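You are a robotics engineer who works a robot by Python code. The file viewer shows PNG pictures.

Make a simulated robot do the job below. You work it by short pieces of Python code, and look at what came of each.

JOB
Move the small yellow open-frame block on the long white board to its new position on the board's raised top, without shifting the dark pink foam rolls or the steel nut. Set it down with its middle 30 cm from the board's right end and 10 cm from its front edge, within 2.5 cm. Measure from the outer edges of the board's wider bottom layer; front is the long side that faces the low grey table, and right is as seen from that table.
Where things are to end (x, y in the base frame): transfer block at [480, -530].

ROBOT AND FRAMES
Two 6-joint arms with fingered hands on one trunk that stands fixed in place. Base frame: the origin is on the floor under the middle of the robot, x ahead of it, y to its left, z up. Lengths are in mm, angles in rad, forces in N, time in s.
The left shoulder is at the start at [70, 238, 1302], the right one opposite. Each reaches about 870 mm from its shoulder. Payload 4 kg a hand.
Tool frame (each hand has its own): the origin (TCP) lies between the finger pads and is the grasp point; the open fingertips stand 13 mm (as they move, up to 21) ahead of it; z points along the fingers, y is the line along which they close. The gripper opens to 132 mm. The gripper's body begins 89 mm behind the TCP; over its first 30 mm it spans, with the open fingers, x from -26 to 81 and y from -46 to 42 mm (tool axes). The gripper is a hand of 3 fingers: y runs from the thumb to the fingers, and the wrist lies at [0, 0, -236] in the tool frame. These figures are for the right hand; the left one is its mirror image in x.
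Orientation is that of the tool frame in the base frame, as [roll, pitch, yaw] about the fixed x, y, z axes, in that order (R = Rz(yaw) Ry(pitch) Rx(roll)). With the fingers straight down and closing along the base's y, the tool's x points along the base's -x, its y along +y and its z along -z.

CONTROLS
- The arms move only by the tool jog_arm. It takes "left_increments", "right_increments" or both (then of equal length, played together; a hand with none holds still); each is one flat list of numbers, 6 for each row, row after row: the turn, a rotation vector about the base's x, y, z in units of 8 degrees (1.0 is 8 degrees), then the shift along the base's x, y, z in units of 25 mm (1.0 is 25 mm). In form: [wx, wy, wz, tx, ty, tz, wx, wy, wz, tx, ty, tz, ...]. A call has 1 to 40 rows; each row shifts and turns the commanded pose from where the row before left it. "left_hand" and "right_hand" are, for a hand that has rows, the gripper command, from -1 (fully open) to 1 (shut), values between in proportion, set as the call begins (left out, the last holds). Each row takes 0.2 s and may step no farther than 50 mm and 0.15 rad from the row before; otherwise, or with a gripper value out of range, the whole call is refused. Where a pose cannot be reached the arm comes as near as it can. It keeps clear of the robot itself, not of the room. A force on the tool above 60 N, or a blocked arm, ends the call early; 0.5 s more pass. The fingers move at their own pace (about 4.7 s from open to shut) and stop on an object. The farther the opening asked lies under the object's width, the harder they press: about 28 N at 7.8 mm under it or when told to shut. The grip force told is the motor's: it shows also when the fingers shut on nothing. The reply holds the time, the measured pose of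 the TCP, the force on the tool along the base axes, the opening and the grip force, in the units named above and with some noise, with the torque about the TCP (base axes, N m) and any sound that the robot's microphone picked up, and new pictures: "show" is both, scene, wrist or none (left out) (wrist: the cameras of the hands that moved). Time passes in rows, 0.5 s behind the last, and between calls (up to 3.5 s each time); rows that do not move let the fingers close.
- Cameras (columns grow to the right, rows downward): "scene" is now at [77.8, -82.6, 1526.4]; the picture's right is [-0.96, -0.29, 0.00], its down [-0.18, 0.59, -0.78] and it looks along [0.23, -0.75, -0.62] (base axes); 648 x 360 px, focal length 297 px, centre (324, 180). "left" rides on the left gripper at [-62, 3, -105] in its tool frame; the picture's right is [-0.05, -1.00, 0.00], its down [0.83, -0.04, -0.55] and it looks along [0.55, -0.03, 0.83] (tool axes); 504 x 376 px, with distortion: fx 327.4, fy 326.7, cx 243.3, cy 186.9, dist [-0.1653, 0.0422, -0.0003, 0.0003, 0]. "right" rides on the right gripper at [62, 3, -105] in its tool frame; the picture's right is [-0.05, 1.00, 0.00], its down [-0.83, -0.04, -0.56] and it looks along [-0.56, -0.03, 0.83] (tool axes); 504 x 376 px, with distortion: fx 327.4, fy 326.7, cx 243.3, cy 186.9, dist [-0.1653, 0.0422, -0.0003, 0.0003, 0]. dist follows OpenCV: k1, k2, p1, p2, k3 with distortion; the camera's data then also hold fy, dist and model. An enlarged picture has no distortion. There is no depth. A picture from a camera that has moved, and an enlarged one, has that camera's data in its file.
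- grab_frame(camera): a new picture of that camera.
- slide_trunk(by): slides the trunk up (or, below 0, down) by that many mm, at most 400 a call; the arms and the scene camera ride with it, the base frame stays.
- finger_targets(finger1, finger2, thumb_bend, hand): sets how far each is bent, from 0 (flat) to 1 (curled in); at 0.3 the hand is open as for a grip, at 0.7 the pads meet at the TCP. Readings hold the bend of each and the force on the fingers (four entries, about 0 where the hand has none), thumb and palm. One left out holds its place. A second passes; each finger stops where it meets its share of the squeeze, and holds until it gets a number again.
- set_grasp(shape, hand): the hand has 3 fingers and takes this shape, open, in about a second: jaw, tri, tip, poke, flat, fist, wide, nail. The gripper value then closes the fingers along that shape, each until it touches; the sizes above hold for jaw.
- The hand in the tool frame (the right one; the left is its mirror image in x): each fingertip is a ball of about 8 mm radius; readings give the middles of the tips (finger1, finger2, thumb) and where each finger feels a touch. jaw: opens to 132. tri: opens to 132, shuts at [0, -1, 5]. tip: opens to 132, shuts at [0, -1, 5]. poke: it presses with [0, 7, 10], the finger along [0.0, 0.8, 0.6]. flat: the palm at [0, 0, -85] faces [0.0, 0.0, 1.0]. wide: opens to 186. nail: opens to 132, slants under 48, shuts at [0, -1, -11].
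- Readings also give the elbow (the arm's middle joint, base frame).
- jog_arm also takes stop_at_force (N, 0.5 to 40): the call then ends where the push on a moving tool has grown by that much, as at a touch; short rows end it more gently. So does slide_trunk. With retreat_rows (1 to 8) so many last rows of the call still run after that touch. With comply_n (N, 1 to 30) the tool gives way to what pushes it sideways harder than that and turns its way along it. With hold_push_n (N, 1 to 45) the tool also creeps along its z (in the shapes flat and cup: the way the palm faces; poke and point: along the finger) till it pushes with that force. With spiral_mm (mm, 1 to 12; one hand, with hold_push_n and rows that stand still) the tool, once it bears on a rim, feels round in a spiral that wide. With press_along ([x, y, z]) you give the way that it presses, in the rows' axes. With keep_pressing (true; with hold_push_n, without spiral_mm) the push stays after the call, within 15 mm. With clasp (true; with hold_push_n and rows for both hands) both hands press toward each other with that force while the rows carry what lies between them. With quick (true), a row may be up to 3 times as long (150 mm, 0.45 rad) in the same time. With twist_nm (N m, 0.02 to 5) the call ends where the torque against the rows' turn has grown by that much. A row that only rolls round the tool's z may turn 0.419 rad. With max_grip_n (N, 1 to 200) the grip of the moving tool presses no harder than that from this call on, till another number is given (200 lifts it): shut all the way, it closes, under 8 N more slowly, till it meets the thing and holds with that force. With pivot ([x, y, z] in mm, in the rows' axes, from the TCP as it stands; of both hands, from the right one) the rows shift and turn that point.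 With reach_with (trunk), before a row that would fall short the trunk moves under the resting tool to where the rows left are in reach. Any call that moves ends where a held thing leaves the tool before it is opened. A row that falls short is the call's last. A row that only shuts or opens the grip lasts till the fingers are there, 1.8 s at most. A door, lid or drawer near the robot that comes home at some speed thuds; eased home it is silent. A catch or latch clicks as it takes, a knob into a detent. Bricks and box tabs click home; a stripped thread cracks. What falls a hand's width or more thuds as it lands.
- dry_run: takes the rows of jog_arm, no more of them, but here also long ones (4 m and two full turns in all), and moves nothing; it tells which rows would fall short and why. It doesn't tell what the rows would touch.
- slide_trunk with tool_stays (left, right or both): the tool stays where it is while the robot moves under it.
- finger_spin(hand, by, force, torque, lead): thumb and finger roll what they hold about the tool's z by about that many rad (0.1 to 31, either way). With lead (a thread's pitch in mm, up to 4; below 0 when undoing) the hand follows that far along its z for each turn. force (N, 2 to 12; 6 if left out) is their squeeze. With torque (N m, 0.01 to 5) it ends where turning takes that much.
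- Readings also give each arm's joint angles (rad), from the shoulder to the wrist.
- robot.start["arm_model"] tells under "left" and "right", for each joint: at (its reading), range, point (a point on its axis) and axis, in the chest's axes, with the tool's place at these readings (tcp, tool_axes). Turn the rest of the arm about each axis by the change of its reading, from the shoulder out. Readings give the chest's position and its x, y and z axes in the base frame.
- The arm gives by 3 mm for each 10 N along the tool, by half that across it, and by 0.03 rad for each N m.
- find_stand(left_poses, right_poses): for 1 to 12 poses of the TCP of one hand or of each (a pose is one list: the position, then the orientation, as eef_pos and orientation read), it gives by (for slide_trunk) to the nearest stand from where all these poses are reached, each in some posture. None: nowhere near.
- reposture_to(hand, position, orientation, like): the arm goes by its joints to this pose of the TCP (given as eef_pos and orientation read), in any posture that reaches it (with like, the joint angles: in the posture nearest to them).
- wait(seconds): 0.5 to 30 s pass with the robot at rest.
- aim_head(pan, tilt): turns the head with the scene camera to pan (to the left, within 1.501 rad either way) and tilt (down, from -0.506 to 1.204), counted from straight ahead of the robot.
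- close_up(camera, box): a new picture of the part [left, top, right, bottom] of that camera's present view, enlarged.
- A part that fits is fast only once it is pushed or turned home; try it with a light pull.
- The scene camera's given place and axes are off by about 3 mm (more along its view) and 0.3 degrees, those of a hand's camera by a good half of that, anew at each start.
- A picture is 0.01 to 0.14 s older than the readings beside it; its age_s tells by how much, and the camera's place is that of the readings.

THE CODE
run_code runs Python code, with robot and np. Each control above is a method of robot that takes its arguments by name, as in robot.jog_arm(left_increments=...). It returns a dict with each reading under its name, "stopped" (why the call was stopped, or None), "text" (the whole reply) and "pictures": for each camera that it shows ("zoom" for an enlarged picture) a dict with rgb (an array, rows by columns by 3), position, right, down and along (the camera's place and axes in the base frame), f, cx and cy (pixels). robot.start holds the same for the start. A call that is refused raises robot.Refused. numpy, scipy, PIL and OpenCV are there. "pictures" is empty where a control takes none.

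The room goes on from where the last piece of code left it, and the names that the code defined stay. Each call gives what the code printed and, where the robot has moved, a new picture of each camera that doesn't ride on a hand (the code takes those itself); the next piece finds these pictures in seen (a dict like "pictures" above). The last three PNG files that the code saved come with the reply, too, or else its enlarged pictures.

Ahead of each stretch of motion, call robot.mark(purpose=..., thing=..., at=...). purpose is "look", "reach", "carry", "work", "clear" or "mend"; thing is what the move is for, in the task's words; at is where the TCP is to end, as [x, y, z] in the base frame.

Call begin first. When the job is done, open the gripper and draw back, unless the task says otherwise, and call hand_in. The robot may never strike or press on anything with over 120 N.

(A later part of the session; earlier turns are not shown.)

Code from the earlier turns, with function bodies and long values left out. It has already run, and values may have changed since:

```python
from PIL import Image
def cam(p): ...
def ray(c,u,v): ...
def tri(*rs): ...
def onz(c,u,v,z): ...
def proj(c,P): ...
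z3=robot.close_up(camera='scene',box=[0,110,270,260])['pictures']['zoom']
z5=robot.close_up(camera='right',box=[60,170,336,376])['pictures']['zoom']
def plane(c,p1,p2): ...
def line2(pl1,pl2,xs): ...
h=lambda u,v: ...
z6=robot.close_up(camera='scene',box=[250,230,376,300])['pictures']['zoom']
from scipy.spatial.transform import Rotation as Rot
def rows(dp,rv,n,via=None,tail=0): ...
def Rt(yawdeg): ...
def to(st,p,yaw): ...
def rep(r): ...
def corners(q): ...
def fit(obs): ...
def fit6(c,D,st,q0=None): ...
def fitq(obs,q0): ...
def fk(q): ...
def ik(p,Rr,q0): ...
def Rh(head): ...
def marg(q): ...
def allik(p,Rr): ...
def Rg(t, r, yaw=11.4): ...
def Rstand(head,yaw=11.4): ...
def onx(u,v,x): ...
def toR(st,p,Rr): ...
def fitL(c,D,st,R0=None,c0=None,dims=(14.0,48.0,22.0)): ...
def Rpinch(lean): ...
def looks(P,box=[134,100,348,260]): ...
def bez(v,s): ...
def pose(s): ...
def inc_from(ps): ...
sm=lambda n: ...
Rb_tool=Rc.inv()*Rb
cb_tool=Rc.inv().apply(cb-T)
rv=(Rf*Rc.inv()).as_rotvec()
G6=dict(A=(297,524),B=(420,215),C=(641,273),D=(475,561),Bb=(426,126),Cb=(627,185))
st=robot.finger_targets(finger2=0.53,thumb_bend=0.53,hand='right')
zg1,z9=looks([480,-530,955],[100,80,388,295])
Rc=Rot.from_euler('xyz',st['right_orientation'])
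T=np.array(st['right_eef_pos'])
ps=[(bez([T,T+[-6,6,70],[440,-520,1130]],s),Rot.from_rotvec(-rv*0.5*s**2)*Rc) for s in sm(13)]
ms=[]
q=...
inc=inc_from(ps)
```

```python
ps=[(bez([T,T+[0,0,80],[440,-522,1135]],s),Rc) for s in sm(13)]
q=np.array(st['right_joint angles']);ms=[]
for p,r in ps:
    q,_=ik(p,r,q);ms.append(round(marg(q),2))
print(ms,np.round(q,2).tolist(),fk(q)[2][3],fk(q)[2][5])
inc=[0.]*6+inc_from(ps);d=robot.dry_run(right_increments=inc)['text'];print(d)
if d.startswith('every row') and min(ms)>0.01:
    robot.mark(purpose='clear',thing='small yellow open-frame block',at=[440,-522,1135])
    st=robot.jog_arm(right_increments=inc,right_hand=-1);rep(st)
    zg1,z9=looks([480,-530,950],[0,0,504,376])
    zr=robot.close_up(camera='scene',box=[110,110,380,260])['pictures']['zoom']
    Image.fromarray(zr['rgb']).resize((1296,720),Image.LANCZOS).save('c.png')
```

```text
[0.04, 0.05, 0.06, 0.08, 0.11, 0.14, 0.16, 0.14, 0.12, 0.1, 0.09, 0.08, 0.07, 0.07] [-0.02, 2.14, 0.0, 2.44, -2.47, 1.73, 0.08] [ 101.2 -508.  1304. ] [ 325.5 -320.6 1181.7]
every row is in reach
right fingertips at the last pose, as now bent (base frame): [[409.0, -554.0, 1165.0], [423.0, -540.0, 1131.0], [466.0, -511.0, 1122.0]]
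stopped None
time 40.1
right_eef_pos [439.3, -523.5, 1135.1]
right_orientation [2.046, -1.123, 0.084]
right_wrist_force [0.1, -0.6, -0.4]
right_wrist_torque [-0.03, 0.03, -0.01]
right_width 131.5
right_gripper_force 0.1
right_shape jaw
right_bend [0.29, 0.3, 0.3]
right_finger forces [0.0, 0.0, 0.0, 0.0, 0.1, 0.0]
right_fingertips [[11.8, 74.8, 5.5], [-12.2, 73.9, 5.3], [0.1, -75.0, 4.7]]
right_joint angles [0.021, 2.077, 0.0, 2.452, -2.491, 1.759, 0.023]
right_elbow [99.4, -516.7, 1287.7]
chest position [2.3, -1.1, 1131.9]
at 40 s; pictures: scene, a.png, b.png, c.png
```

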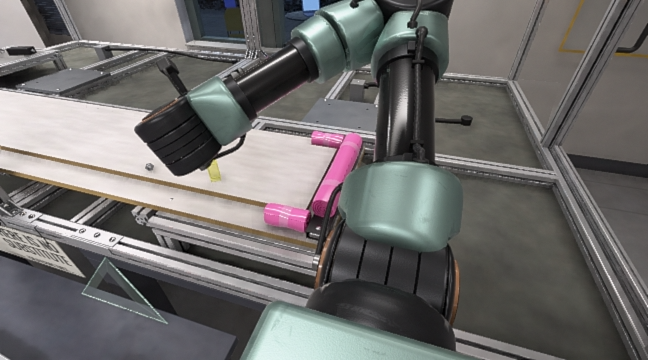

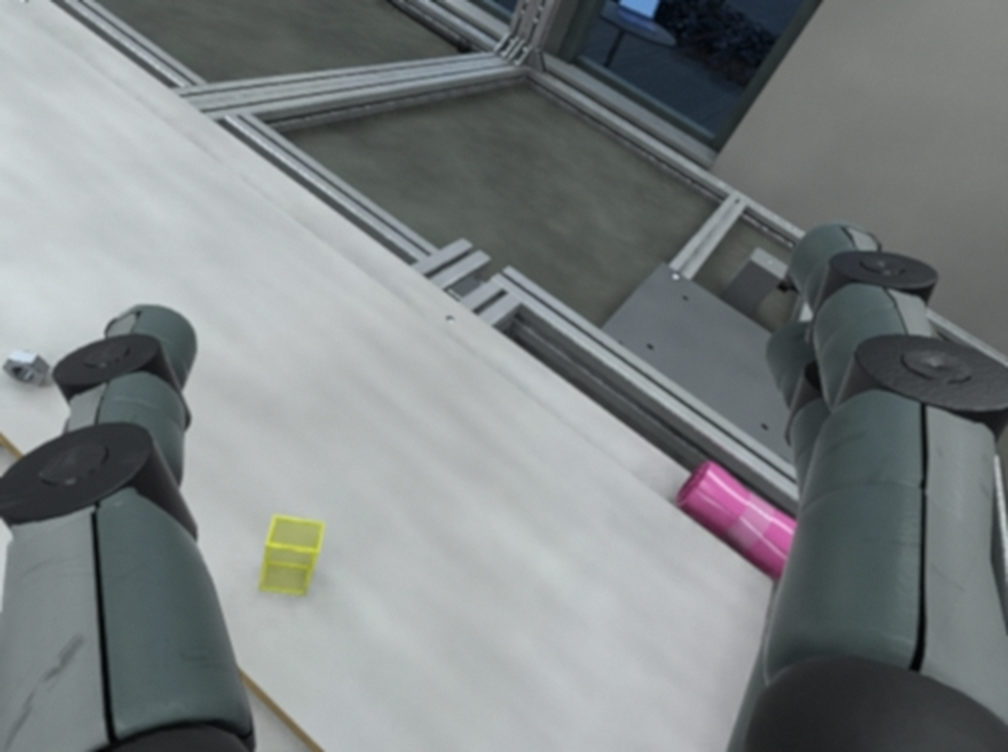

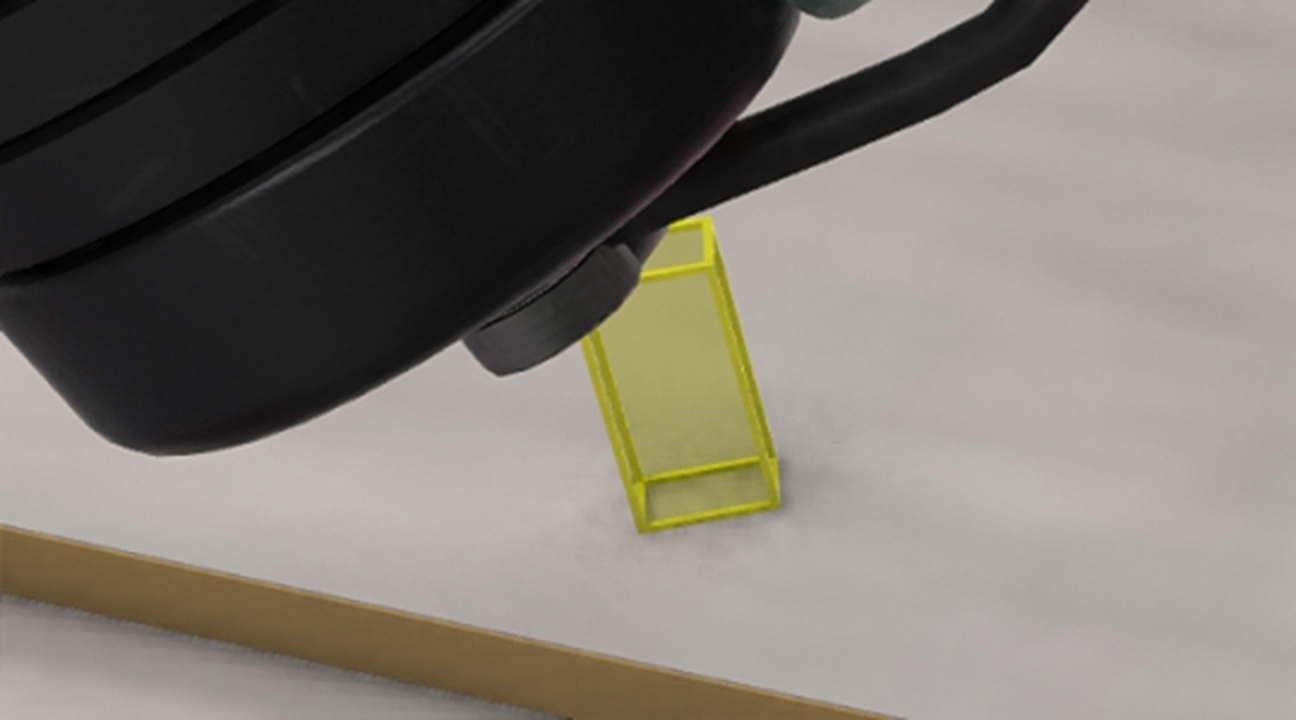

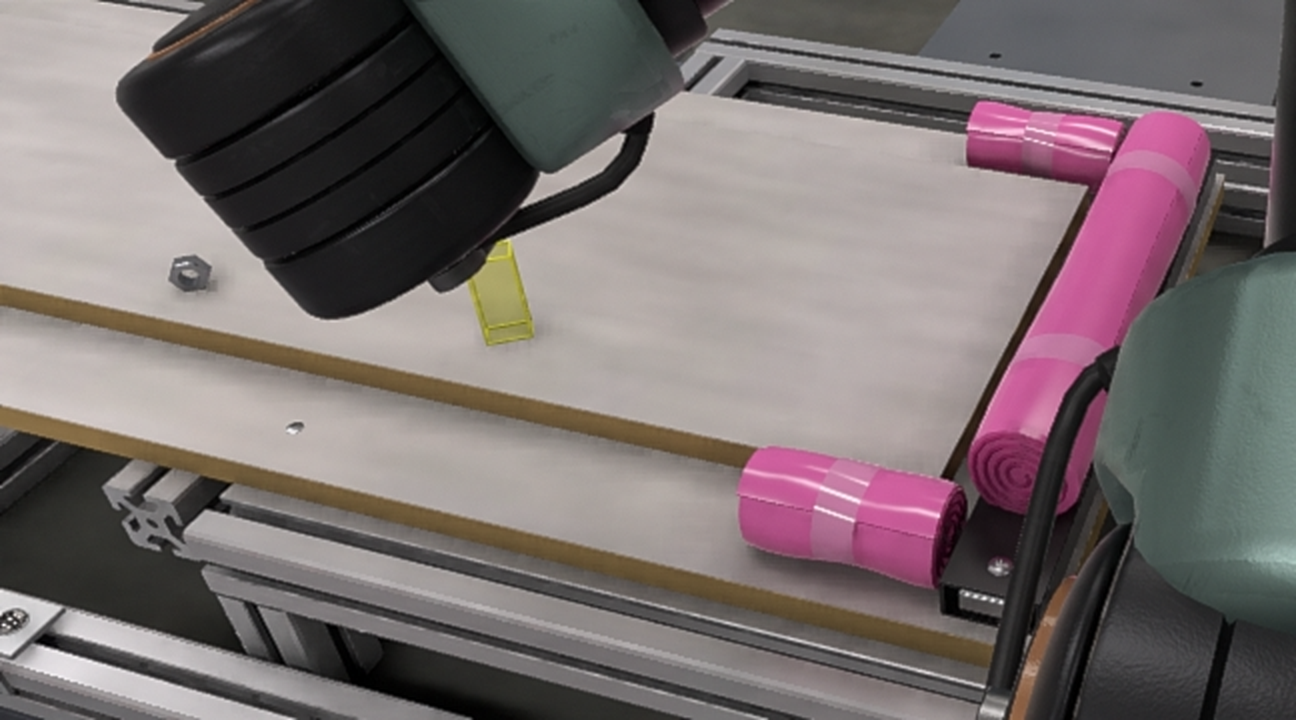

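```python
for zl in(909,914):
    zt=zl+15
    c=(onz(z9,*h(641,534),zt)+onz(z9,*h(776,456),zt))/2
    fr=[onz(zr,*h(*p),zl) for p in[(0,406),(990,642)]];re=[onz(zr,*h(*p),zl) for p in[(1222,178),(1098,517)]]
    print('block',c,'front',fr,'right end',re)
    print(' from right end',round(c[0]-np.mean([p[0] for p in re])),'from front',round(np.mean([p[1] for p in fr])-c[1]))
print('corner by two cameras',tri(ray(z9,*h(641,534)),ray(zg1,*h(259,591))))
print('nut start/now',tri(ray(z3,*h(825,513)),ray(z5,*h(402,308)),ray(zr,*h(190,273))))
print('roll start/now',tri(ray(z6,*h(239,371)),ray(zr,*h(737,492))))
```

```text
block [ 479.2 -532.   924. ] front [array([ 692.8, -427.3,  909. ]), array([ 198.9, -430.7,  909. ])] right end [array([ 176.5, -799.1,  909. ]), array([ 175.5, -510. ,  909. ])]
 from right end 303 from front 103
block [ 474.5 -526.8  929. ] front [array([ 685.9, -423.4,  914. ]), array([ 197.5, -426.8,  914. ])] right end [array([ 175.4, -791.1,  914. ]), array([ 174.4, -505.3,  914. ])]
 from right end 300 from front 102
corner by two cameras (array([ 486.5, -520.9,  922.1]), [1.1, 1.1])
nut start/now (array([ 652.2, -516.2,  934.6]), [1.4, 2.2, 0.9])
roll start/now (array([ 306.7, -438.2,  953.9]), [0.3, 0.3])
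at 40 s; pictures: none, as the robot has not moved
```

Request:
hand_in()

```text
Handed in.
```

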